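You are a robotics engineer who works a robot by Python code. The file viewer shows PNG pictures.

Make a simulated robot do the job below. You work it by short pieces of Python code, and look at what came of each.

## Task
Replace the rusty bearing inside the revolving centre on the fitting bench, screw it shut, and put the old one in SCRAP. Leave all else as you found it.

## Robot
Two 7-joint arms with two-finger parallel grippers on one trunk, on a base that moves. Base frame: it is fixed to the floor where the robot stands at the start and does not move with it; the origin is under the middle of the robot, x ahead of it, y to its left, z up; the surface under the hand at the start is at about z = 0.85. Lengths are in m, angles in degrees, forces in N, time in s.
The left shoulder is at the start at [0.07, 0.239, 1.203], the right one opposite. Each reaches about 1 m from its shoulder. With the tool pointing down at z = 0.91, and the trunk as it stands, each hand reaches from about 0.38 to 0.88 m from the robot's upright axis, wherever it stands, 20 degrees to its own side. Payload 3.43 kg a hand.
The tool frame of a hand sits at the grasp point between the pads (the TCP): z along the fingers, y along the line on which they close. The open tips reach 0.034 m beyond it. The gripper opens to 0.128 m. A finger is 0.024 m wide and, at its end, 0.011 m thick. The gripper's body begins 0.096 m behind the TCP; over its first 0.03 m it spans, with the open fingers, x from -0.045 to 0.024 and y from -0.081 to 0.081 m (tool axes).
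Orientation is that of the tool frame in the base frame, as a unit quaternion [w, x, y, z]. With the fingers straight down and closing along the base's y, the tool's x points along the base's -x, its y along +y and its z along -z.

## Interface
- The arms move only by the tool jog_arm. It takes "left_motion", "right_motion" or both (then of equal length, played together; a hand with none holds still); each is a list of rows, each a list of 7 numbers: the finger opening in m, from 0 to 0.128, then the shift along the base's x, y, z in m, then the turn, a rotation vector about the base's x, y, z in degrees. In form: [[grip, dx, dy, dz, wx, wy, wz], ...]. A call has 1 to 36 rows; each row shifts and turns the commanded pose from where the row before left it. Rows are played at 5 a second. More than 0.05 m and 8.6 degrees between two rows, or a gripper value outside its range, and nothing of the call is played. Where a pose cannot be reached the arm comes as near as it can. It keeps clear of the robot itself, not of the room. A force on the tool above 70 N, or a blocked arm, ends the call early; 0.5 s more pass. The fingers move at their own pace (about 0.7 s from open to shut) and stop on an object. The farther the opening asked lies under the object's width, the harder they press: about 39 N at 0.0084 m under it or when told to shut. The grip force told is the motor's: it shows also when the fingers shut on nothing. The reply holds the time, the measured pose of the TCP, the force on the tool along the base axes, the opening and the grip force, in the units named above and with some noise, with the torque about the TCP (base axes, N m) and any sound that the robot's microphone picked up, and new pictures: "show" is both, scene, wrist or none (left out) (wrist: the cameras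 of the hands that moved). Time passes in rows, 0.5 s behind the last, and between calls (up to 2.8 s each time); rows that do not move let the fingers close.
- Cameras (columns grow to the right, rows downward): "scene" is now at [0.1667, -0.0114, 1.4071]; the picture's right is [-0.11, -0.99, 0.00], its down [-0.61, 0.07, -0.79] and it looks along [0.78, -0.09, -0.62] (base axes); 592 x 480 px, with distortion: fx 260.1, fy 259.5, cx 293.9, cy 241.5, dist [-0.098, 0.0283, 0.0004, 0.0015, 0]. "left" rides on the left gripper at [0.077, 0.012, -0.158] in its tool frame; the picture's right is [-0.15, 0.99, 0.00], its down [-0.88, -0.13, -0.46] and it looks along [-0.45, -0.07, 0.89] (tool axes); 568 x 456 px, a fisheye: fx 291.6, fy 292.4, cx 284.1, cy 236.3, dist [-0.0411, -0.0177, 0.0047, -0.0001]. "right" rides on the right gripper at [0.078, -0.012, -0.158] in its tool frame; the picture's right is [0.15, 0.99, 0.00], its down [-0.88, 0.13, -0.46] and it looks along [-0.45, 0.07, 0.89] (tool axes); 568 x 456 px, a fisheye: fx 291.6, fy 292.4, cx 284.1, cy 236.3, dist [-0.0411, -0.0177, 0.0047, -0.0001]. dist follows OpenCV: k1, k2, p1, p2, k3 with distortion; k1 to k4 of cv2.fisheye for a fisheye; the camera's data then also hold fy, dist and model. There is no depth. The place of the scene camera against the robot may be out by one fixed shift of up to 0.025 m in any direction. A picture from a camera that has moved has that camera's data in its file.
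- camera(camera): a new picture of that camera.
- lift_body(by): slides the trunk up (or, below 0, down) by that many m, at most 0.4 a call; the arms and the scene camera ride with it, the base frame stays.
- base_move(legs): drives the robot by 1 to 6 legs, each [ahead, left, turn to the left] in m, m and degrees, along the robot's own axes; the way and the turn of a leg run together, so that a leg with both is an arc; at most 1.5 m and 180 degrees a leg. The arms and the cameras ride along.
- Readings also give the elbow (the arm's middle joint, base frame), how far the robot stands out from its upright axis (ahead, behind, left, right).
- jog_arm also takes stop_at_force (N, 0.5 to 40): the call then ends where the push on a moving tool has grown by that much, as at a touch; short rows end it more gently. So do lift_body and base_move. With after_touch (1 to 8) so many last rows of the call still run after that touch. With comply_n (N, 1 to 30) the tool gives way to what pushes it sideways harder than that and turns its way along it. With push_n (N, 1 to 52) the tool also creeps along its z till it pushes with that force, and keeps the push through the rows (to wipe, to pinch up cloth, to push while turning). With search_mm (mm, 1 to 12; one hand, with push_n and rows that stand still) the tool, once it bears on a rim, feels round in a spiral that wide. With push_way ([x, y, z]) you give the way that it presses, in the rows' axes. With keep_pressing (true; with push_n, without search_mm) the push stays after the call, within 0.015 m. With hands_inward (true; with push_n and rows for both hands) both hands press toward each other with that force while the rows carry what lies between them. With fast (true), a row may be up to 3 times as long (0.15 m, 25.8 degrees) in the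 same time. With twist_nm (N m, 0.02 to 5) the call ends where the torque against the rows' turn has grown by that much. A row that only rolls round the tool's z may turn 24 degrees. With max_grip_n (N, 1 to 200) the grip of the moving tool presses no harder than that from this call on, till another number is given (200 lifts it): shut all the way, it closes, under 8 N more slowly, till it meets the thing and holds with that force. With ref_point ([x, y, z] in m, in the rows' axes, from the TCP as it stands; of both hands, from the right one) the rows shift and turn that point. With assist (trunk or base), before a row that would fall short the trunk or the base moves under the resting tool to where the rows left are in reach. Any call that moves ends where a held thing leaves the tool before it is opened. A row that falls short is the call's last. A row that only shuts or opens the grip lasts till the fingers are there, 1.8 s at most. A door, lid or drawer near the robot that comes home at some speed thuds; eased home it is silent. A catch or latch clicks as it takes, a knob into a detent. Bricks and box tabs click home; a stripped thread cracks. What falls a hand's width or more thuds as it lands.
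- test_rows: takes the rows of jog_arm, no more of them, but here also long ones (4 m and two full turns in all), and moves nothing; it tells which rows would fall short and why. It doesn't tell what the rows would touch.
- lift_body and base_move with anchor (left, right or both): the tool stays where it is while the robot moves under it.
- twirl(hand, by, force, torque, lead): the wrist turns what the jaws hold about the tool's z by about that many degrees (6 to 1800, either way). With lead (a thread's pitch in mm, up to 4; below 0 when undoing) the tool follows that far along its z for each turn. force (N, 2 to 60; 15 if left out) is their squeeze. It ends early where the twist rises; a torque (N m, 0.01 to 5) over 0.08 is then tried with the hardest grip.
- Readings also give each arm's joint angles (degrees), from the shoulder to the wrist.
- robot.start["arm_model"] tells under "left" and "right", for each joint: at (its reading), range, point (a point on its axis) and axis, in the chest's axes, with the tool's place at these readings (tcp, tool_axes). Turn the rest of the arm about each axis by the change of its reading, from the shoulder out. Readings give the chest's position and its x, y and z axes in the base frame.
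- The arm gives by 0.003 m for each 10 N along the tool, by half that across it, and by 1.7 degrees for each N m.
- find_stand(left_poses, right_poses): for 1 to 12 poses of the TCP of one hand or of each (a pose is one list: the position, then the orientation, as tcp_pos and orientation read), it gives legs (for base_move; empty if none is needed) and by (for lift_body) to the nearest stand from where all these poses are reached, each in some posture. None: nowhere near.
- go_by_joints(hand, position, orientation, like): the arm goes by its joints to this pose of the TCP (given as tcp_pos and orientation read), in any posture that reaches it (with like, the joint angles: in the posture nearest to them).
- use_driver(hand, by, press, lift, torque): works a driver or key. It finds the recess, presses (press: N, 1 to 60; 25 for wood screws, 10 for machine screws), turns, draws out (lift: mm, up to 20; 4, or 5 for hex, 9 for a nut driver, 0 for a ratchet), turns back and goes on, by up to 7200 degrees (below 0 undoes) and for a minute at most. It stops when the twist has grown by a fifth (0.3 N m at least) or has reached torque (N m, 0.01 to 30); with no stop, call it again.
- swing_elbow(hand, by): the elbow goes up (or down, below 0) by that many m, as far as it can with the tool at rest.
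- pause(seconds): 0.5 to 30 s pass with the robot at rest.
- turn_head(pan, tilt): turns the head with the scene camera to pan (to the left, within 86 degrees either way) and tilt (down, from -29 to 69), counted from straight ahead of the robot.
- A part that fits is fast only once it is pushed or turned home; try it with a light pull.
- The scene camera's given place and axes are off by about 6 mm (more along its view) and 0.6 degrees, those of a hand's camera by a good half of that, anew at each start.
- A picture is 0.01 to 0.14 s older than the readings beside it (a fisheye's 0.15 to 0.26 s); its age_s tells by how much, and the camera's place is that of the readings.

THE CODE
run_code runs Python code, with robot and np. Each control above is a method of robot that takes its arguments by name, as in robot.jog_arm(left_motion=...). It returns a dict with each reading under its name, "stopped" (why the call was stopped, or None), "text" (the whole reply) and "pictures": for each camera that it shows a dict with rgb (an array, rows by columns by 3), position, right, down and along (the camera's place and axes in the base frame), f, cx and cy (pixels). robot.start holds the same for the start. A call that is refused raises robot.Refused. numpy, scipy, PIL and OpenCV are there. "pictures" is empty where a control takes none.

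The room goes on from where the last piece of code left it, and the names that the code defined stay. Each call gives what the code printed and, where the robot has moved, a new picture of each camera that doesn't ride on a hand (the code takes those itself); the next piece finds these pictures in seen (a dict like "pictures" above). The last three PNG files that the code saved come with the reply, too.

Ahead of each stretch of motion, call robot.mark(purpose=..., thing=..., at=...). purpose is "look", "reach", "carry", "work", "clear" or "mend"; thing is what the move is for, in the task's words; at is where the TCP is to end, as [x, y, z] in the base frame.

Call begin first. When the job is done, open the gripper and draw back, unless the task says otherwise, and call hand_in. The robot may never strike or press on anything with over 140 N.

Request:
begin()

```text
The code runs in /workdir/runs/start0.
t: 0.0
left_tcp_pos: [0.6175, 0.1477, 1.1628]
left_orientation: [0.0, -0.001, 1.0, 0.0]
left_contact_force: [0.5, 0.2, 1.0]
left_torque: [0.03, -0.02, 0.02]
left_width: 0.1283
left_grip_force: 0.0
left_joint angles: [116.2, 29.9, -99.5, 91.8, 112.4, -93.1, 60.7]
left_elbow: [0.4196, 0.4251, 1.366]
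right_tcp_pos: [0.6229, -0.3571, 1.1922]
right_orientation: [-0.001, 0.001, 1.0, 0.0]
right_contact_force: [-0.2, 0.5, 0.3]
right_torque: [-0.03, 0.0, -0.02]
right_width: 0.1281
right_grip_force: 0.1
right_joint angles: [99.8, -23.7, 68.9, 86.6, 81.8, 115.3, 113.6]
right_elbow: [0.4661, -0.0932, 1.2859]
trunk travel left (down, up): [-0.683, 0.257]
robot x, y, heading: [0.0003, -0.0012, 0.0]
stands out: [0.677, 0.299, 0.503, 0.439]
chest position: [0.0052, 0.0006, 1.2032]
chest axes: [[1.0, 0.0, -0.0047], [0.0, 1.0, -0.0006], [0.0047, 0.0006, 1.0]]
head pan, tilt: [-6.3, 37.8]
at 0 s; pictures: scene
```

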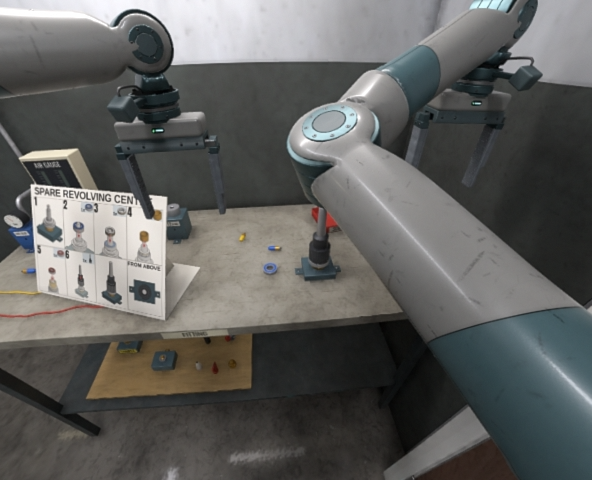

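```python
from PIL import Image
import cv2, json
def save(p,name,scale=1,crop=None):
    im=Image.fromarray(p['rgb'])
    if crop: im=im.crop(crop)
    if scale!=1: im=im.resize((int(im.width*scale),int(im.height*scale)),Image.LANCZOS)
    im.save(name)
print(robot.start.keys())
print(robot.start['arm_model'])
r=robot.camera(camera='scene'); print(r.keys()); print(r['text'])
S0=r['pictures']['scene']; print({k:v for k,v in S0.items() if k!='rgb'})
save(S0,'a.png',5,(20,170,220,330))
L0=robot.camera(camera='left')['pictures']['left']; save(L0,'b.png',2)
R0=robot.camera(camera='right')['pictures']['right']; save(R0,'c.png',2)
print({k:v for k,v in L0.items() if k!='rgb'})
```

```text
dict_keys(['stopped', 'text', 't', 'left_tcp_pos', 'left_orientation', 'left_contact_force', 'left_torque', 'left_width', 'left_grip_force', 'left_joint angles', 'left_elbow', 'right_tcp_pos', 'right_orientation', 'right_contact_force', 'right_torque', 'right_width', 'right_grip_force', 'right_joint angles', 'right_elbow', 'trunk travel left (down, up)', 'robot x, y, heading', 'stands out', 'chest position', 'chest axes', 'head pan, tilt', 'pictures', 'arm_model'])
{'left': {'at': [116.16, 29.9, -99.48, 91.79, 112.43, -93.14, 60.71], 'range': [[-66.0, 170.0], [-23.0, 147.0], [-147.0, 147.0], [2.0, 144.0], [-164.0, 164.0], [-115.0, 115.0], [-172.0, 172.0]], 'point': [[0.0643, 0.1626, 0.0008], [0.0643, 0.2388, 0.0008], [0.1641, 0.3028, 0.0504], [0.4136, 0.4243, 0.1686], [0.4922, 0.346, 0.1876], [0.6041, 0.1468, 0.201], [0.6046, 0.1468, 0.146]], 'axis': [[0.0, -1.0, -0.0006], [-0.4452, -0.0005, 0.8955], [-0.7763, -0.4983, -0.3862], [0.3656, 0.1433, -0.9197], [-0.4891, 0.8703, -0.0588], [-0.8715, -0.4903, -0.0079], [-0.0089, -0.0003, 1.0]], 'slides': [False, False, False, False, False, False, False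], 'tcp': [0.6062, 0.1469, -0.035], 'tool_axes': [[-1.0, -0.0012, -0.0089], [-0.0012, 1.0, 0.0003], [0.0089, 0.0003, -1.0]]}, 'right': {'at': [99.83, -23.74, 68.9, 86.63, 81.85, 115.26, 113.59], 'range': [[-66.0, 170.0], [-23.0, 147.0], [-147.0, 147.0], [2.0, 144.0], [-164.0, 164.0], [-115.0, 115.0], [-172.0, 172.0]], 'point': [[0.0643, -0.164, 0.0006], [0.0643, -0.2401, 0.0005], [0.1801, -0.1884, 0.0212], [0.4604, -0.0956, 0.0831], [0.5279, -0.1701, 0.1337], [0.61, -0.3599, 0.2318], [0.6105, -0.3598, 0.1768]], 'axis': [[0.0, -1.0, -0.0006], [0.1754, 0.0005, -0.9845], [0.9012, 0.4025, 0.1608], [0.3063, -0.3291, -0.8932], [0.3591, -0.8291, 0.4286], [0.9161, 0.4008, 0.0078], [0.008, 0.0012, -1.0]], 'slides': [False, False, False, False, False, False, False], 'tcp': [0.6119, -0.3596, -0.0042], 'tool_axes': [[-1.0, -0.0007, -0.008], [-0.0007, 1.0, 0.0012], [0.008, 0.0012, -1.0]]}}
dict_keys(['stopped', 'text', 'taken', 'pictures'])
taken
{'position': array([ 0.1667, -0.0114,  1.4071]), 'right': array([-0.1099, -0.9939,  0.0011]), 'down': array([-0.6134,  0.067 , -0.7869]), 'along': array([ 0.7821, -0.0872, -0.6171]), 'f': 260.1, 'cx': 293.9, 'cy': 241.5, 'fy': 259.5, 'dist': array([-0.098 ,  0.0283,  0.0004,  0.0015,  0.    ]), 'model': 'radial', 'age_s': 0.048}
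{'position': array([0.5387, 0.1588, 1.319 ]), 'right': array([ 0.1456,  0.9893, -0.0023]), 'down': array([ 0.8805, -0.1285,  0.4562]), 'along': array([ 0.451 , -0.0684, -0.8899]), 'f': 291.6, 'cx': 284.1, 'cy': 236.3, 'fy': 292.4, 'dist': array([-0.0411, -0.0177,  0.0047, -0.0001]), 'model': 'fisheye', 'age_s': 0.177}
at 0 s; pictures: a.png, b.png, c.png
```

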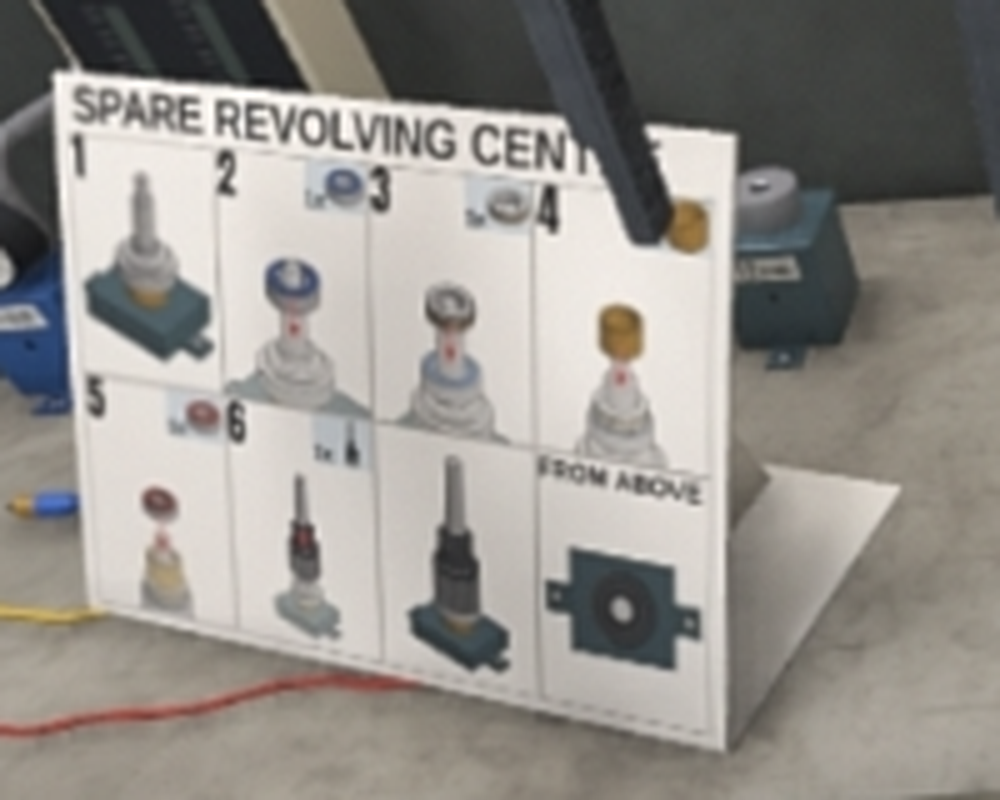

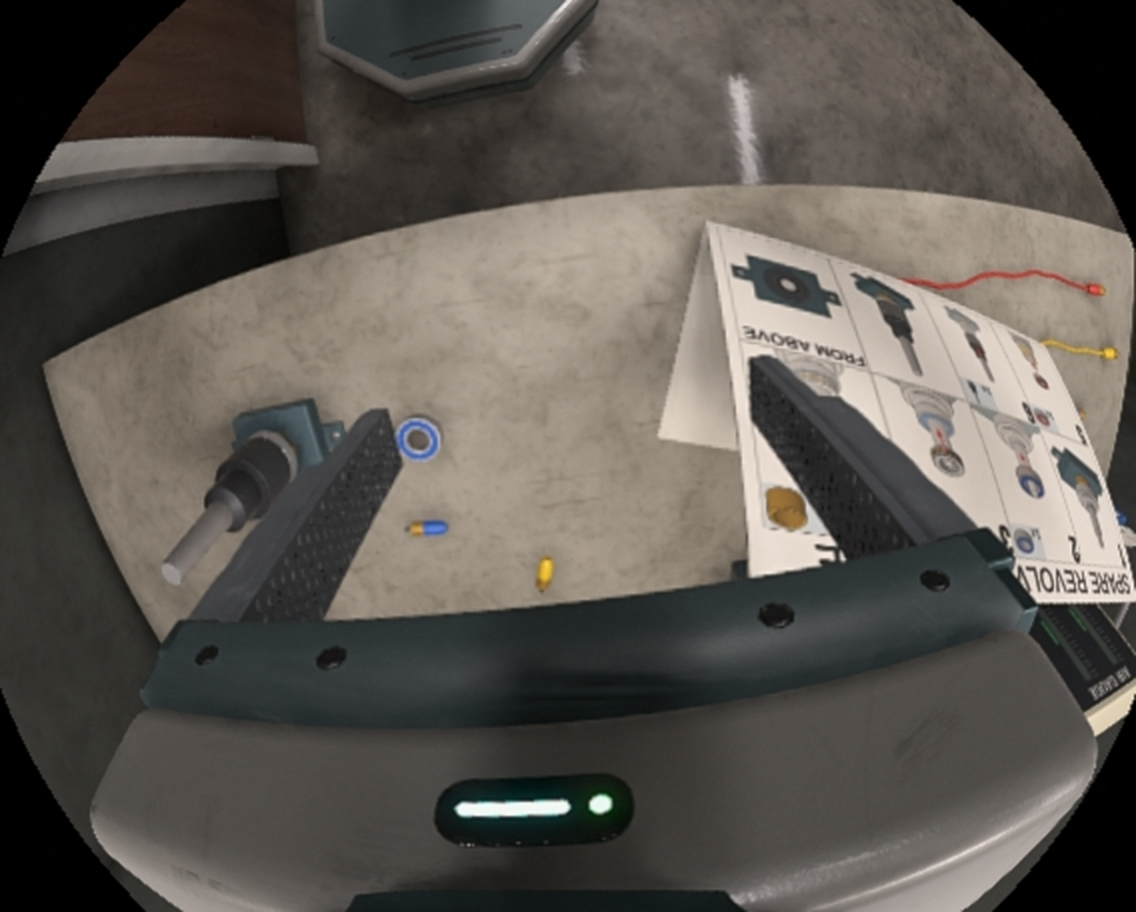

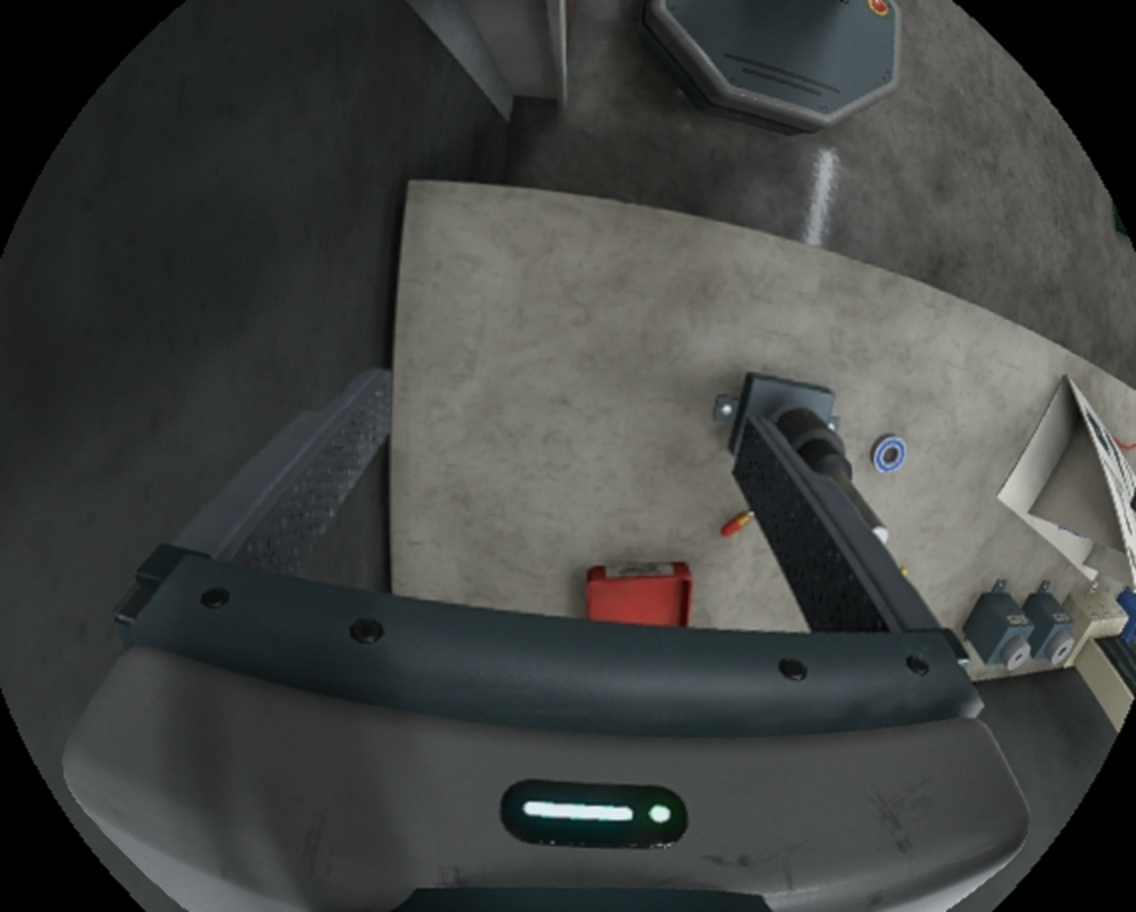

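```python
def cam(c,n=1):
    ps=[robot.camera(camera=c)['pictures'][c] for i in range(n)]
    p=dict(ps[-1]); p['rgb']=np.clip(np.mean([q['rgb'].astype(float) for q in ps],0)+.5,0,255).astype(np.uint8)
    for k in ['position','right','down','along']:
        p[k]=np.mean([q[k] for q in ps],0)
    return p
S0=cam('scene',8);L0=cam('left',8);R0=cam('right',8)
save(S0,'a.png',8,(230,190,360,300))
im=Image.fromarray(L0['rgb']).crop((330,100,568,310)).rotate(180).resize((238*5,210*5),Image.LANCZOS); im.save('b.png')
save(L0,'c.png',7,(70,180,240,310))
```

```text
at 0 s; pictures: a.png, b.png, c.png
```

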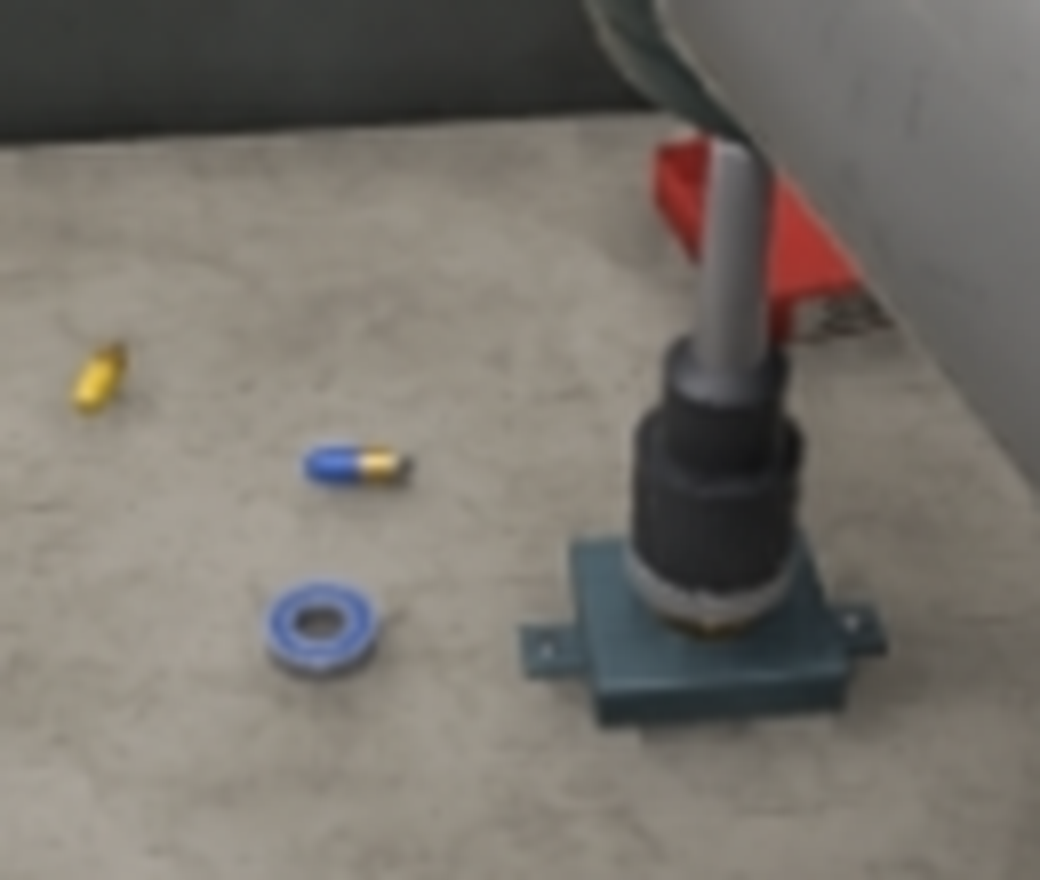

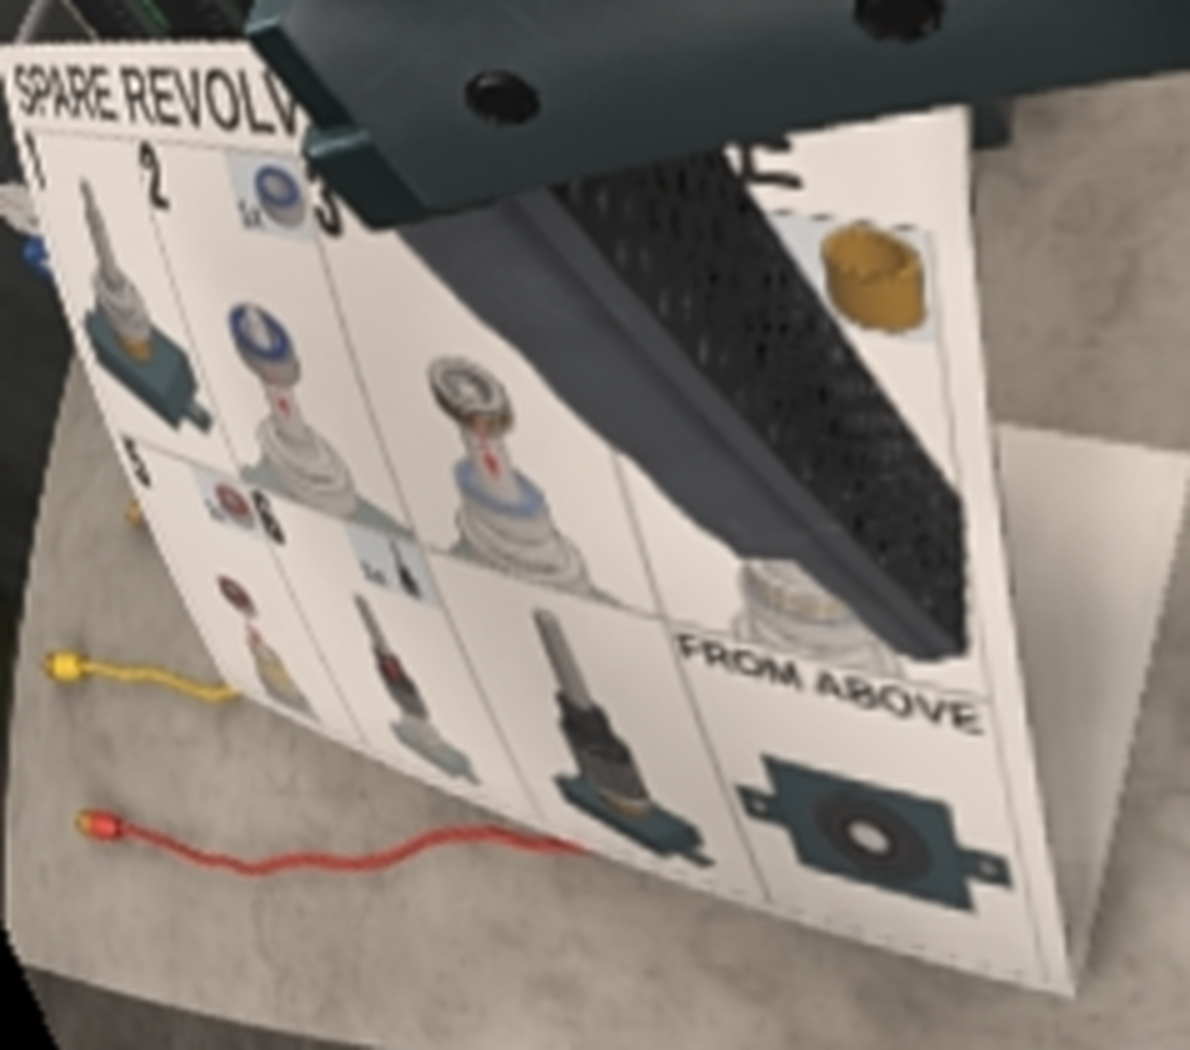

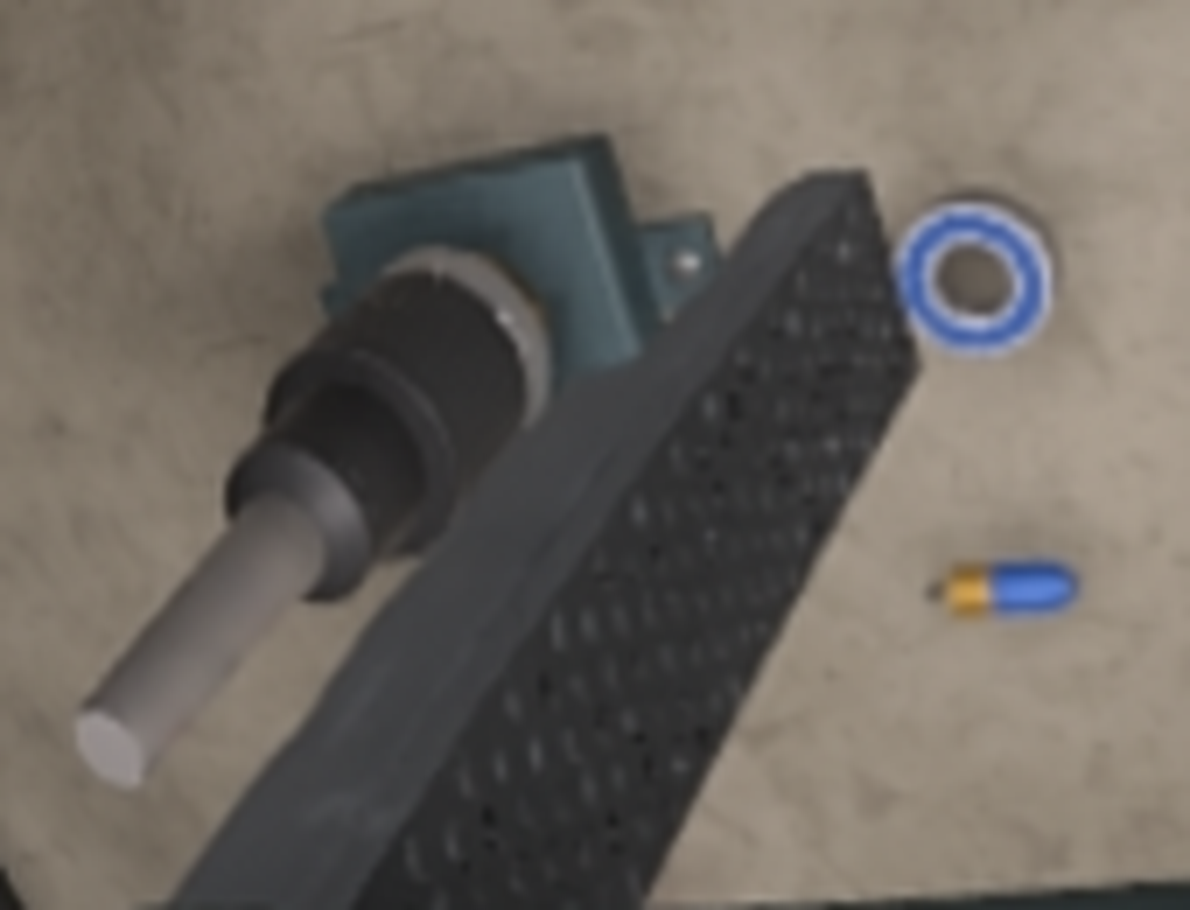

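```python
from scipy.spatial.transform import Rotation as Rot
from scipy.optimize import least_squares
np.set_printoptions(precision=4,suppress=True)
def K(p): return np.array([[p['f'],0,p['cx']],[0,p['fy'],p['cy']],[0,0,1.]])
def Rc(p):
    M=np.array([p['right'],p['down'],p['along']]).T
    u,s,v=np.linalg.svd(M); return u@v
def ray(p,uv):
    a=np.array(uv,float).reshape(-1,1,2)
    if p['model']=='fisheye': n=cv2.fisheye.undistortPoints(a,K(p),np.array(p['dist'],float))
    else: n=cv2.undistortPointsIter(a,K(p),np.array(p['dist'],float),None,None,(3,50,1e-9))
    n=n.reshape(-1,2); d=np.c_[n,np.ones(len(n))]@Rc(p).T
    d/=np.linalg.norm(d,axis=1)[:,None]
    return d[0] if len(d)==1 else d
def proj(p,X):
    X=np.array(X,float).reshape(-1,3); c=(X-p['position'])@Rc(p)
    if p['model']=='fisheye':
        r=np.hypot(c[:,0],c[:,1])+1e-12; th=np.arctan2(r,c[:,2]); k=p['dist']
        td=th*(1+k[0]*th**2+k[1]*th**4+k[2]*th**6+k[3]*th**8)
        uv=np.c_[p['f']*td*c[:,0]/r+p['cx'],p['fy']*td*c[:,1]/r+p['cy']]
    else:
        uv=cv2.projectPoints(c.reshape(-1,1,3),np.zeros(3),np.zeros(3),K(p),np.array(p['dist'],float))[0].reshape(-1,2)
    return uv[0] if len(uv)==1 else uv
def onz(p,uv,z):
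    d=ray(p,uv); return p['position']+d*(z-p['position'][2])/d[2]
def tri(*obs):
    A=np.zeros((3,3));b=np.zeros(3)
    for p,uv in obs:
        d=ray(p,uv);M=np.eye(3)-np.outer(d,d);A+=M;b+=M@p['position']
    X=np.linalg.solve(A,b)
    return X,[np.round(proj(p,X)-uv,1) for p,uv in obs]
def un(x,y,s,c): return np.array([c[0]+(x+.5)/s-.5,c[1]+(y+.5)/s-.5])
print('bearing',tri((S0,un(320,620,8,(230,190))),(L0,un(973,280,7,(70,180))),(R0,un(890,455,2,(0,0)))))
print('top',tri((S0,un(740,143,8,(230,190))),(L0,un(108,748,7,(70,180))),(R0,un(880,535,2,(0,0)))))
print('screwL',tri((S0,un(547,651,8,(230,190))),(L0,un(686,262,7,(70,180)))))
print('screwR',tri((S0,un(853,623,8,(230,190))),(R0,un(726,409,2,(0,0)))))
for n,uv in dict(binFL=(690,565),binFR=(588,568),redplug=(735,525),benchFR=(410,181),benchR=(391,590)).items():
    print(n,onz(R0,un(*uv,2,(0,0)),0.85))
for n,uv in dict(blue=(428,528),yellow=(545,573),cardF=(708,222),cardB=(659,437),edge=(500,205),edge2=(250,268),benchFR=(44,364)).items():
    print(n,onz(L0,un(*uv,2,(0,0)),0.85))
save(R0,'c.png',6,(280,170,470,330))
```

```text
bearing (array([ 0.7215, -0.0029,  0.8706]), [array([0.6, 2.4]), array([-0.7,  3.6]), array([1.7, 0.5])])
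top (array([ 0.7045, -0.1408,  1.074 ]), [array([-0.,  3.]), array([-1.5,  3.7]), array([1.4, 1.4])])
screwL (array([ 0.7003, -0.0795,  0.8721]), [array([-1.1,  1.2]), array([-1.8,  1.9])])
screwR (array([ 0.7079, -0.2001,  0.8688]), [array([0.5, 0.5]), array([0.7, 1. ])])
binFL [ 0.8918 -0.186   0.85  ]
binFR [ 0.9101 -0.295   0.85  ]
redplug [ 0.8358 -0.1505  0.85  ]
benchFR [ 0.5441 -0.5079  0.85  ]
benchR [ 0.9784 -0.5104  0.85  ]
blue [ 0.816  -0.0219  0.85  ]
yellow [0.8841 0.0829 0.85  ]
cardF [0.5693 0.2661 0.85  ]
cardB [0.7525 0.207  0.85  ]
edge [0.5346 0.1037 0.85  ]
edge2 [ 0.5316 -0.1297  0.85  ]
benchFR [ 0.5317 -0.5009  0.85  ]
at 0 s; pictures: c.png
```

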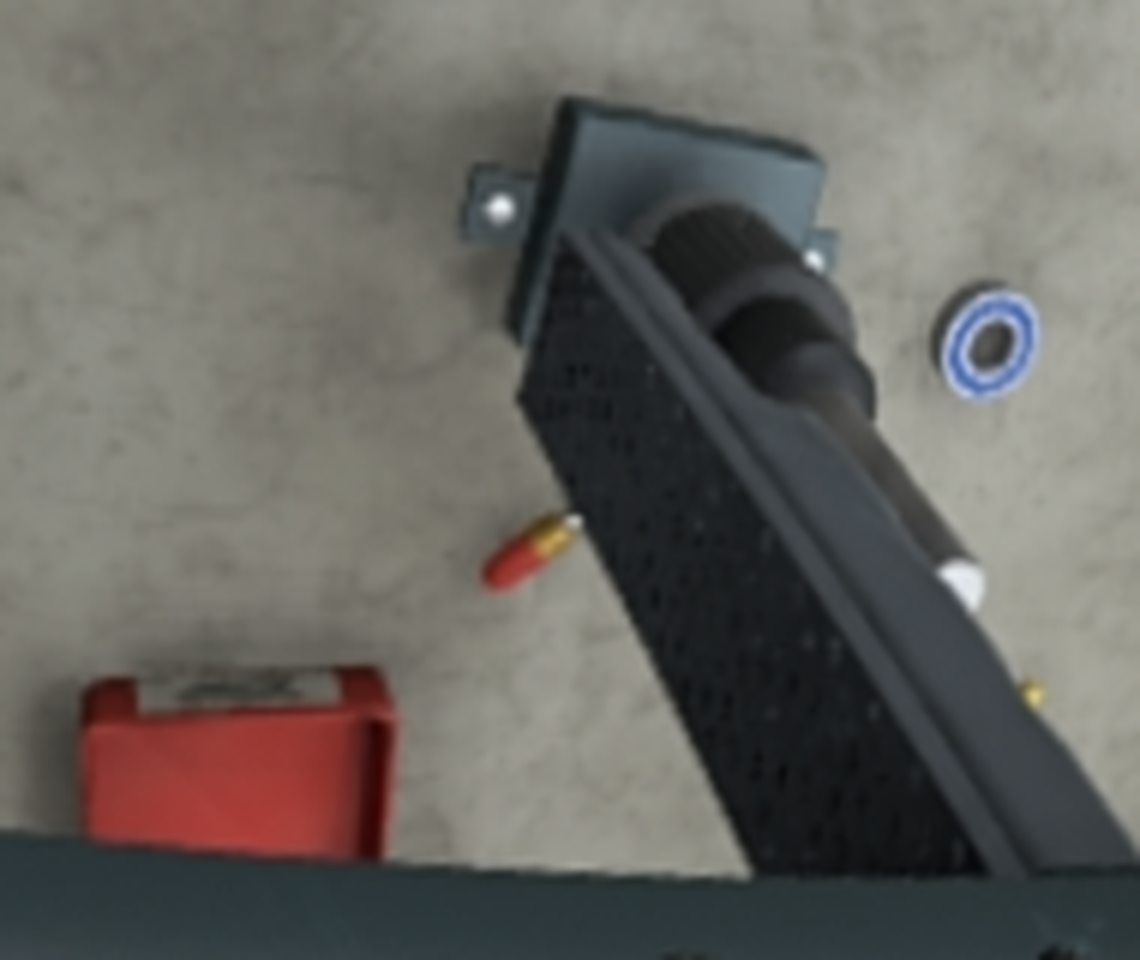

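```python
print('bearing',tri((L0,un(973,280,7,(70,180))),(R0,un(990,345,6,(280,170)))))
print('top',tri((L0,un(108,748,7,(70,180))),(R0,un(957,588,6,(280,170)))))
print('screwL',tri((R0,un(815,259,6,(280,170))),(L0,un(686,262,7,(70,180)))))
print('corner',tri((R0,un(410,181,2,(0,0))),(L0,un(44,364,2,(0,0)))))
for n,uv in dict(wallfloor=(508,170),wallfloor2=(510,120),frame=(565,105),frame2=(560,5)).items():
    print(n,onz(R0,un(*uv,2,(0,0)),0.0))
for n,uv in dict(wallfloor=(288,250),wf2=(278,200),frame=(318,160),door=(300,130),door2=(295,5)).items():
    print(n,onz(L0,un(*uv,2,(0,0)),0.0))
print('base corner',tri((R0,un(825,125,2,(0,0))),(L0,un(525,80,2,(0,0)))),tri((R0,un(715,98,2,(0,0))),(L0,un(405,97,2,(0,0)))))
for n,uv in dict(wallfloor=(392,410),wf2=(402,445),frame=(385,470)).items():
    print(n,onz(S0,uv,0.0))
D=[0,0,1,0]
print(robot.find_stand(left_poses=[[0.704,-0.14,1.0]+D,[0.704,-0.14,1.15]+D],right_poses=[[0.704,-0.14,0.93]+D,[0.95,-0.25,0.9]+D])['text'])
print(robot.find_stand(right_poses=[[0.704,-0.14,0.93]+D,[0.95,-0.25,0.9]+D])['text'])
print(robot.find_stand(left_poses=[[0.704,-0.14,1.0]+D,[0.704,-0.14,1.15]+D])['text'])
print(robot.test_rows(right_motion=[[0.06,0.08,0.217,0,0,0,0],[0.06,0,0,-0.25,0,0,0]]))
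save(S0,'a.png',2)
```

```text
bearing (array([ 0.7211, -0.0031,  0.8623]), [array([0.2, 1.4]), array([ 0.1, -1.2])])
top (array([ 0.7044, -0.1411,  1.0683]), [array([0.2, 1.3]), array([ 0.1, -1.3])])
screwL (array([ 0.7051, -0.083 ,  0.857 ]), [array([ 0.1, -1.1]), array([0.2, 1.2])])
corner (array([ 0.5378, -0.5095,  0.8439]), [array([ 0.5, -3.3]), array([0.6, 2.2])])
wallfloor [ 0.4945 -0.5149  0.    ]
wallfloor2 [ 0.3721 -0.5282  0.    ]
frame [ 0.3197 -0.4112  0.    ]
frame2 [ 0.0514 -0.463   0.    ]
wallfloor [ 0.5065 -0.5301  0.    ]
wf2 [ 0.3723 -0.5313  0.    ]
frame [ 0.3073 -0.4051  0.    ]
door [ 0.2124 -0.4408  0.    ]
door2 [-0.1659 -0.4207  0.    ]
base corner (array([0.2764, 0.1118, 0.2192]), [array([-0.5,  2.5]), array([-0.6, -2.7])]) (array([ 0.2696, -0.1198,  0.1976]), [array([ 0.3, -1.2]), array([0.2, 1.3])])
wallfloor [ 0.5575 -0.5414  0.    ]
wf2 [ 0.4098 -0.5308  0.    ]
frame [ 0.333  -0.4211  0.    ]
legs: [[0.225, 0.0, 0.0], [0.0, 0.0, 15.0]]
by: 0.0
legs: [[0.3, 0.0, 0.0]]
by: 0.0
legs: [[0.075, -0.075, 0.0], [0.0, 0.0, -15.0]]
by: 0.0
{'stopped': None, 'text': 'right hand would fall short: row 1, 2 (row 1: joint 2, 6 at its end (1 is at the shoulder); short by 0.231 m and 0.0 degrees; another posture of the arm reaches the last pose; with assist the robot looks for a place from which the rows are in reach)', 'right hand would fall short': 'row 1, 2 (row 1: joint 2, 6 at its end (1 is at the shoulder); short by 0.231 m and 0.0 degrees; another posture of the arm reaches the last pose; with assist the robot looks for a place from which the rows are in reach)', 'pictures': {}}
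at 0 s; pictures: scene, a.png
```

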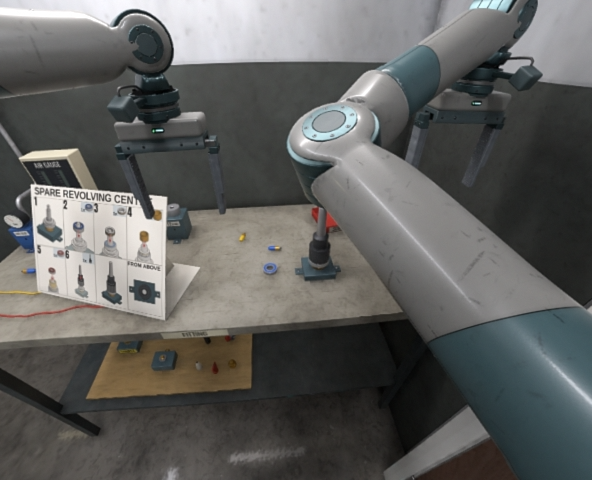

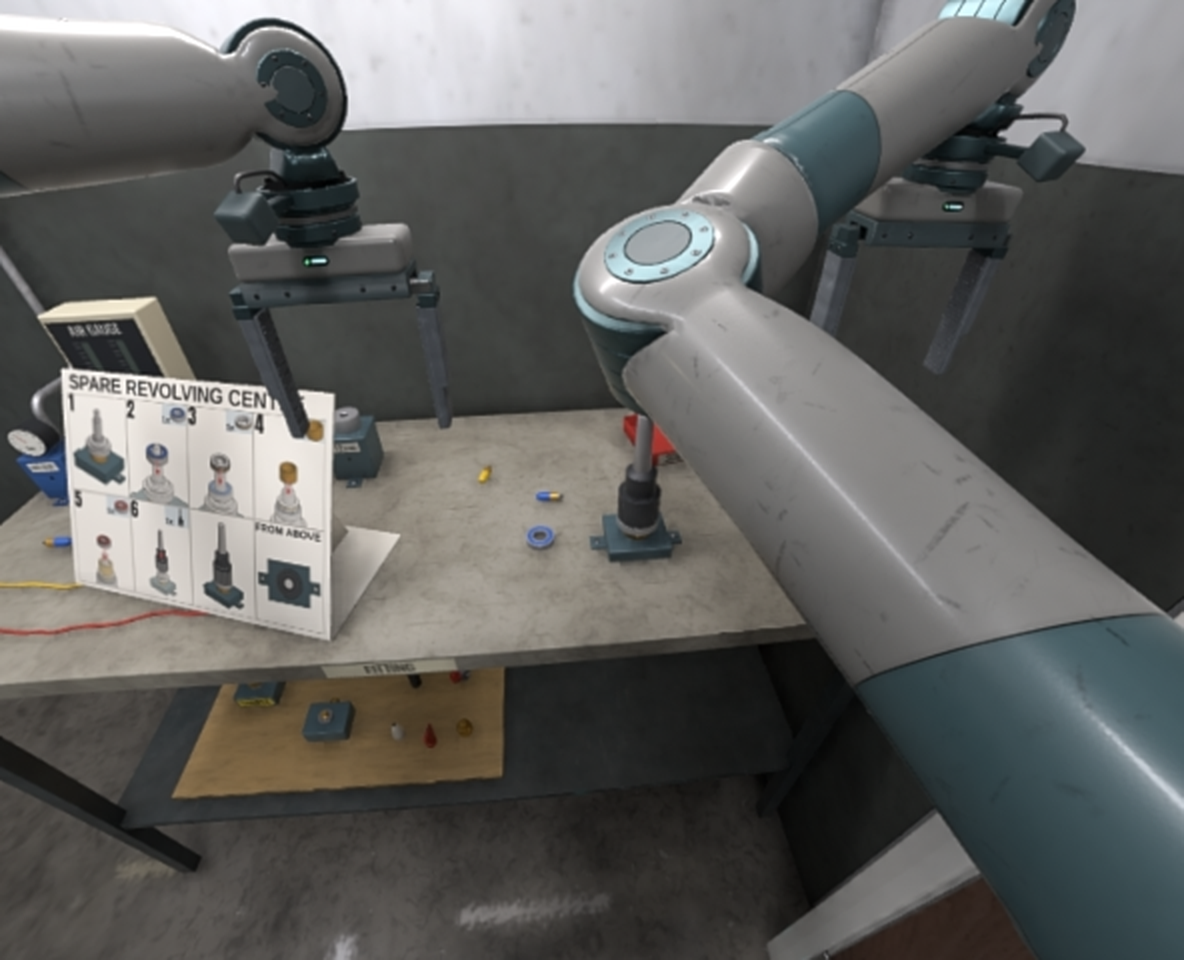

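```python
print('card TL',tri((S0,un(55,72,5,(20,170))),(L0,(566,301))))
print('card BR',tri((S0,un(724,748,5,(20,170))),(L0,un(708,222,2,(0,0))),(R0,un(1066,376,2,(0,0)))))
print('card brass icon',tri((S0,un(686,225,5,(20,170))),(L0,un(786,508,2,(0,0)))))
print('card blue icon',tri((S0,un(343,186,5,(20,170))),(L0,un(1025,542,2,(0,0)))))
d=ray(S0,un(737,133,5,(20,170)))
for x in (0.62,0.65,0.68): print(S0['position']+d*(x-S0['position'][0])/d[0])
d=ray(S0,(78,149))
for x in (0.9,0.95,1.0,1.05): print('gauge',S0['position']+d*(x-S0['position'][0])/d[0])
print('back edge',onz(S0,(250,207),0.85))
AM=robot.start['arm_model']
def fk(side,q):
    m=AM[side]; R=np.eye(3); t=np.zeros(3); pts=[]
    for i in range(7):
        p=np.array(m['point'][i]);a=np.array(m['axis'][i]);a=a/np.linalg.norm(a)
        pts.append(R@p+t)
        Ri=Rot.from_rotvec(a*np.radians(q[i]-m['at'][i])).as_matrix()
        t=R@(p-Ri@p)+t; R=R@Ri
    return R@np.array(m['tcp'])+t, R@np.array(m['tool_axes']).T, np.array(pts)
def Rdown(yaw): return (Rot.from_euler('z',yaw,degrees=True)*Rot.from_quat([0,1,0,0])).as_matrix()
def ik(side,p,R,q0):
    lo,hi=np.array(AM[side]['range']).T
    def f(q):
        a,b,_=fk(side,q); return np.r_[(a-p)*1000,Rot.from_matrix(b@R.T).as_rotvec()*300,(q-q0)*0.01]
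    s=least_squares(f,np.clip(q0,lo+1,hi-1),bounds=(lo,hi)); return s.x,np.linalg.norm(s.fun[:6])
ch=np.array([0.175,0.16,1.203])
for P in ([0.704,-0.14,1.15],[0.704,-0.14,0.95],[0.6,0.12,0.95],[0.6,0.12,1.12],[0.6,-0.02,0.885],[0.94,-0.24,0.9]):
    q,e=ik('right',np.array(P)-ch,Rdown(180),np.array([116,30,-99,92,-68,93,60.]))
    print(P,q.round(0),round(e,2),fk('right',q)[2][3]+ch)
# overlay of housing model
def circ(c,r,n=60):
    a=np.linspace(0,2*np.pi,n); return np.c_[c[0]+r*np.cos(a),c[1]+r*np.sin(a),np.full(n,c[2])]
def overlay(p,curves,name,s,crop):
    im=np.array(Image.fromarray(p['rgb']).crop(crop).resize(((crop[2]-crop[0])*s,(crop[3]-crop[1])*s),Image.BICUBIC))
    for c in curves:
        uv=(proj(p,c).reshape(-1,2)-crop[:2]+.5)*s-.5
        for u in uv: cv2.circle(im,(int(round(u[0])),int(round(u[1]))),1,(0,255,0),-1)
    Image.fromarray(im).save(name)
ax=(0.7025,-0.1415)
overlay(L0,[circ((*ax,z),r) for z,r in [(1.068,.008),(0.995,.0095),(0.988,.019),(0.958,.027),(0.905,.027),(0.895,.028)]],'a.png',7,(70,180,240,310))
```

```text
card TL (array([0.8407, 0.6211, 1.1234]), [array([4.1, 3.2]), array([3.8, 2.3])])
card BR (array([0.5715, 0.2647, 0.8615]), [array([1.9, 1.9]), array([0.9, 1.8]), array([1.5, 0.8])])
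card brass icon (array([0.6763, 0.2371, 1.1077]), [array([ 0.8, -0.2]), array([ 1.6, -0.8])])
card blue icon (array([0.7378, 0.4216, 1.103 ]), [array([3.2, 1.1]), array([4.6, 0.2])])
[0.62   0.1799 1.1792]
[0.65   0.1925 1.1641]
[0.68   0.2052 1.149 ]
gauge [0.9    0.4987 1.1995]
gauge [0.95   0.5334 1.1853]
gauge [1.     0.5682 1.1711]
gauge [1.05  0.603 1.157]
back edge [1.127  0.0675 0.85  ]
[0.704, -0.14, 1.15] [ 119.   52. -100.  109.  -69.   96.   56.] 0.0 [ 0.4933 -0.3999  1.3369]
[0.704, -0.14, 0.95] [ 102.   54. -109.  116.  -88.   79.   60.] 0.0 [ 0.5107 -0.4097  1.2516]
[0.6, 0.12, 0.95] [  99.   21. -103.  126.  -89.   77.  104.] 0.0 [ 0.6459 -0.2067  1.2602]
[0.6, 0.12, 1.12] [119.  23. -98. 121. -64.  80.  95.] 0.0 [ 0.5967 -0.2153  1.3999]
[0.6, -0.02, 0.885] [  91.   43. -108.  133. -101.   77.   91.] 0.0 [ 0.5759 -0.3471  1.2034]
[0.94, -0.24, 0.9] [  91.   34. -107.   50.  -79.   78.   15.] 0.0 [ 0.6123 -0.2933  1.2003]
at 0 s; pictures: a.png
```

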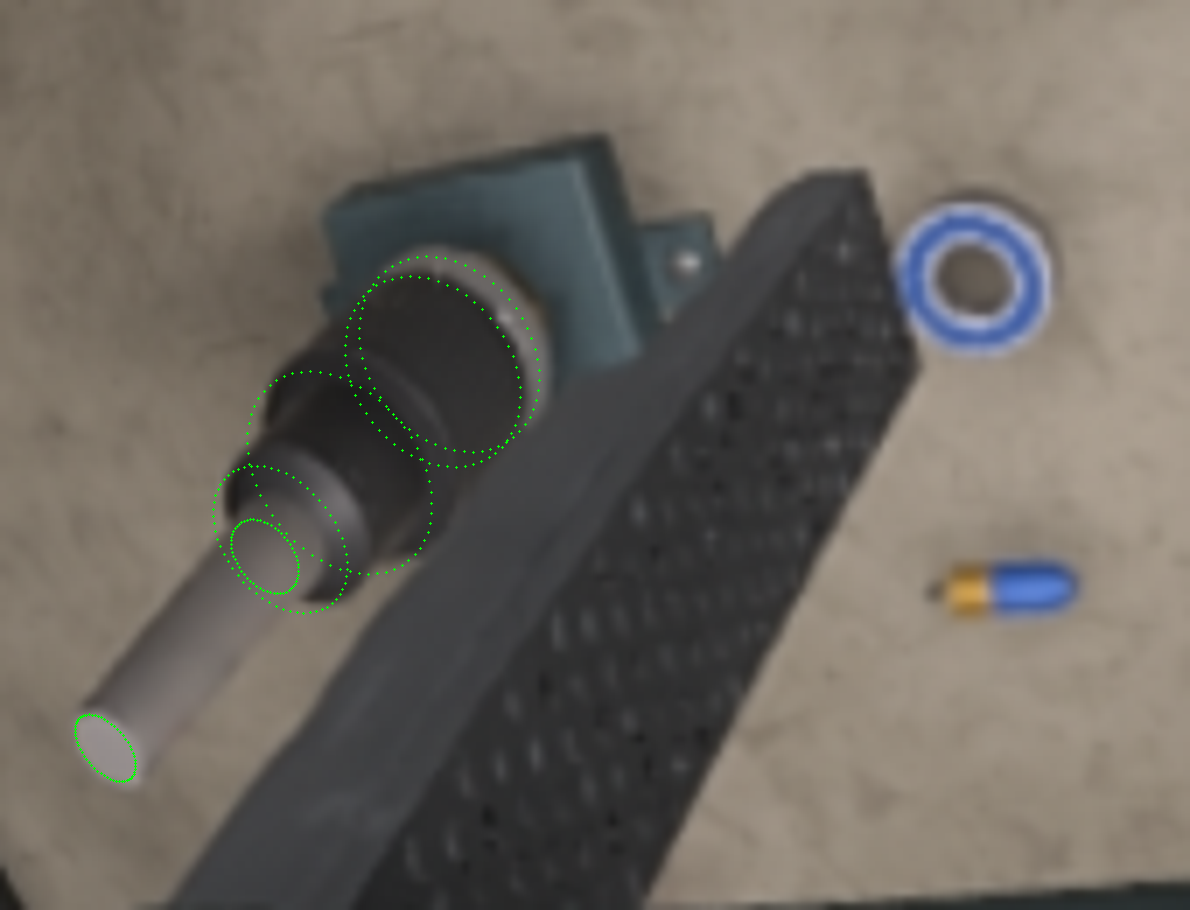

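```python
robot.mark(purpose='reach',thing='revolving centre',at=[0.793,-0.197,1.272])
r=robot.lift_body(by=0.08); print(r['stopped'],r['left_tcp_pos'])
assert r['left_tcp_pos'][2]>1.23
r=robot.base_move(legs=[[0.17,0.16,0]]); print(r['text'])
r=robot.turn_head(pan=-28,tilt=45); print(r['text'])
last=r
R1=cam('right',6); L1=cam('left',6); S1=cam('scene',6); st1=r
save(R1,'a.png',2); save(L1,'b.png',2)
```

```text
None [0.6182, 0.1482, 1.241]
t: 4.2
left_tcp_pos: [0.7875, 0.3073, 1.2427]
left_orientation: [0.0, 0.0, 1.0, -0.001]
left_contact_force: [-0.3, -0.7, -0.5]
left_torque: [0.02, 0.0, 0.02]
left_width: 0.1283
left_grip_force: 0.1
left_joint angles: [116.2, 29.9, -99.5, 91.9, 112.5, -93.1, 60.7]
left_elbow: [0.5904, 0.586, 1.448]
right_tcp_pos: [0.7937, -0.1999, 1.2735]
right_orientation: [-0.001, 0.001, 1.0, 0.0]
right_contact_force: [0.6, -0.9, -0.3]
right_torque: [-0.03, -0.03, 0.02]
right_width: 0.1281
right_grip_force: 0.1
right_joint angles: [99.8, -23.8, 68.9, 86.7, 81.8, 115.2, 113.5]
right_elbow: [0.6397, 0.0675, 1.3653]
trunk travel left (down, up): [-0.764, 0.176]
robot x, y, heading: [0.1694, 0.1564, -0.4]
stands out: [0.676, 0.299, 0.503, 0.44]
chest position: [0.1755, 0.1604, 1.2827]
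chest axes: [[1.0, -0.0002, -0.0041], [0.0002, 1.0, -0.0002], [0.0041, 0.0002, 1.0]]
head pan, tilt: [-6.3, 37.8]
t: 5.5
left_tcp_pos: [0.7879, 0.3072, 1.2409]
left_orientation: [-0.001, -0.001, 1.0, -0.001]
left_contact_force: [-0.4, 0.2, 0.3]
left_torque: [-0.01, -0.02, -0.01]
left_width: 0.1283
left_grip_force: 0.1
left_joint angles: [116.1, 29.9, -99.5, 91.8, 112.5, -93.1, 60.7]
left_elbow: [0.5916, 0.5832, 1.4531]
right_tcp_pos: [0.7939, -0.1987, 1.2727]
right_orientation: [-0.001, 0.001, 1.0, 0.0]
right_contact_force: [-0.4, -0.3, -0.3]
right_torque: [-0.01, 0.01, -0.02]
right_width: 0.1281
right_grip_force: 0.1
right_joint angles: [99.8, -23.7, 68.9, 86.7, 81.8, 115.2, 113.5]
right_elbow: [0.6397, 0.0675, 1.3653]
trunk travel left (down, up): [-0.764, 0.176]
robot x, y, heading: [0.1693, 0.1563, -0.4]
stands out: [0.677, 0.299, 0.503, 0.439]
chest position: [0.1783, 0.1599, 1.2818]
chest axes: [[1.0, -0.0002, -0.0047], [0.0002, 1.0, -0.0005], [0.0047, 0.0005, 1.0]]
head pan, tilt: [-28.1, 45.0]
at 5 s; pictures: scene, a.png, b.png
```

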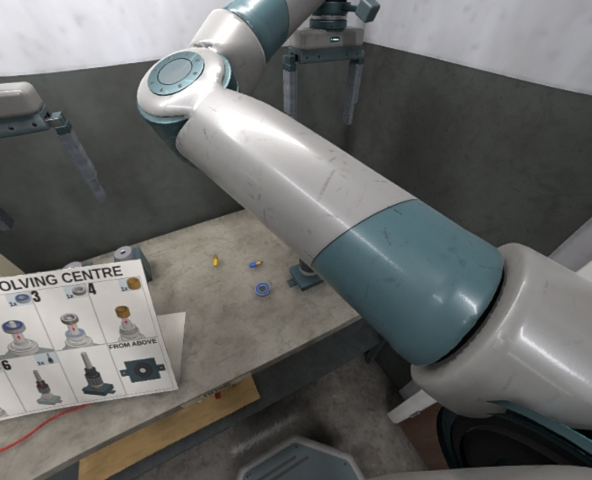

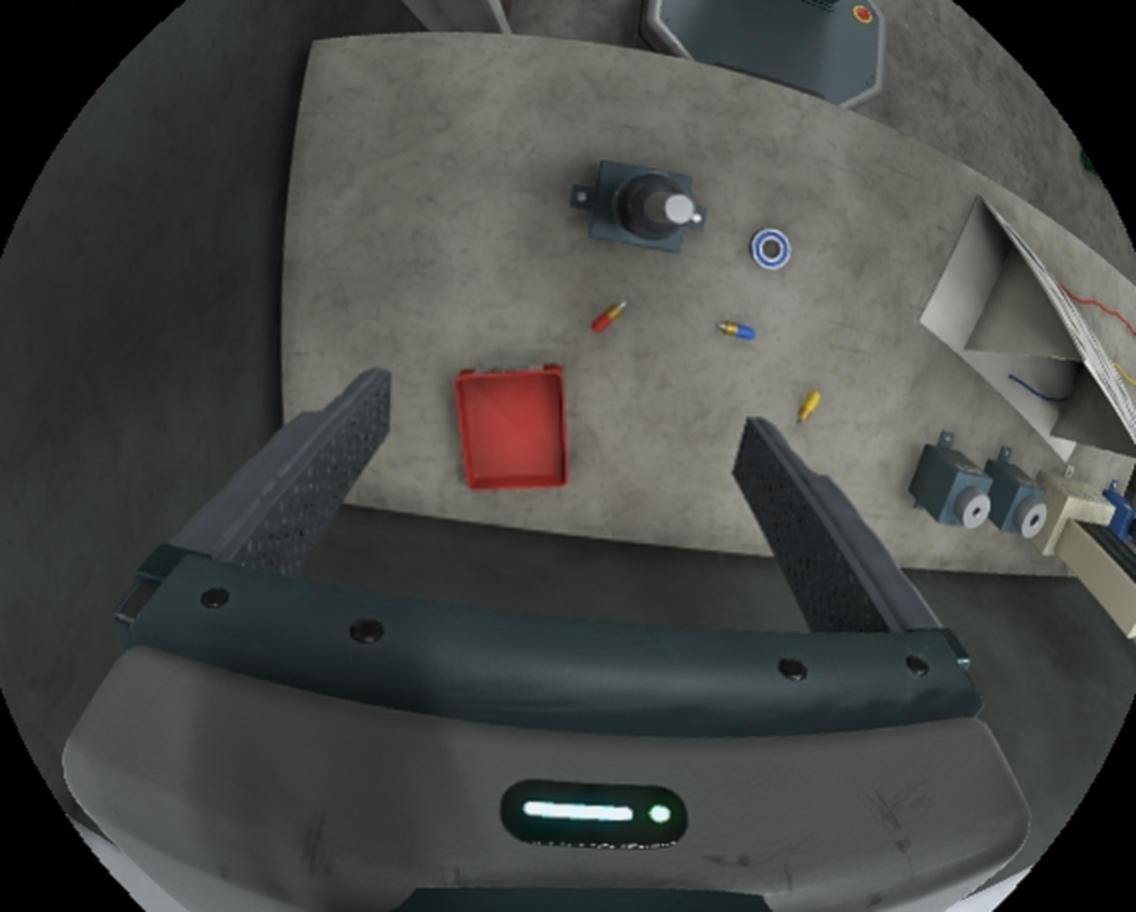

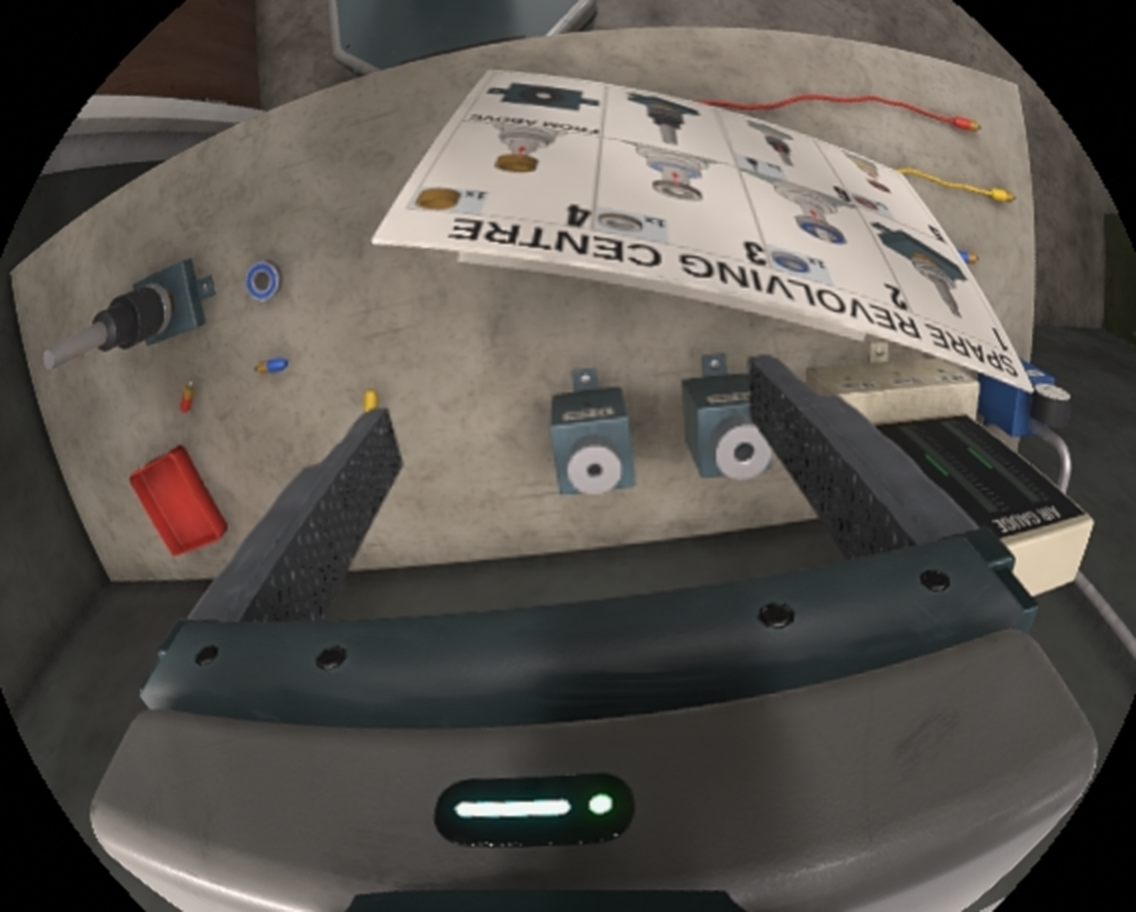

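```python
def q2R(q): return Rot.from_quat([q[1],q[2],q[3],q[0]]).as_matrix()
def R2q(R):
    x,y,z,w=Rot.from_matrix(R).as_quat(); return [w,x,y,z]
def pose(r,side='right'): return np.array(r[side+'_tcp_pos'],float),q2R(r[side+'_orientation'])
p,R=pose(st1)
print((R1['position']-p)@R, R.T@Rc(R1))
pts=np.array([[sx*.012,y,.034] for sx in(-1,1) for y in(-.075,-.064,.064,.075)])
overlay(R1,[pts@R.T+p],'a.png',4,(140,160,430,300))
save(R1,'b.png',8,(275,65,415,180))
save(S1,'c.png',6,(0,250,190,420))
print(type(st1['right_tcp_pos']),st1['right_orientation'])
```

```text
[ 0.0771 -0.0121 -0.1582] [[ 0.1488 -0.8807 -0.4497]
 [ 0.9889  0.1328  0.0672]
 [ 0.0005 -0.4546  0.8907]]
<class 'list'> [-0.001, 0.001, 1.0, 0.0]
at 5 s; pictures: a.png, b.png, c.png
```

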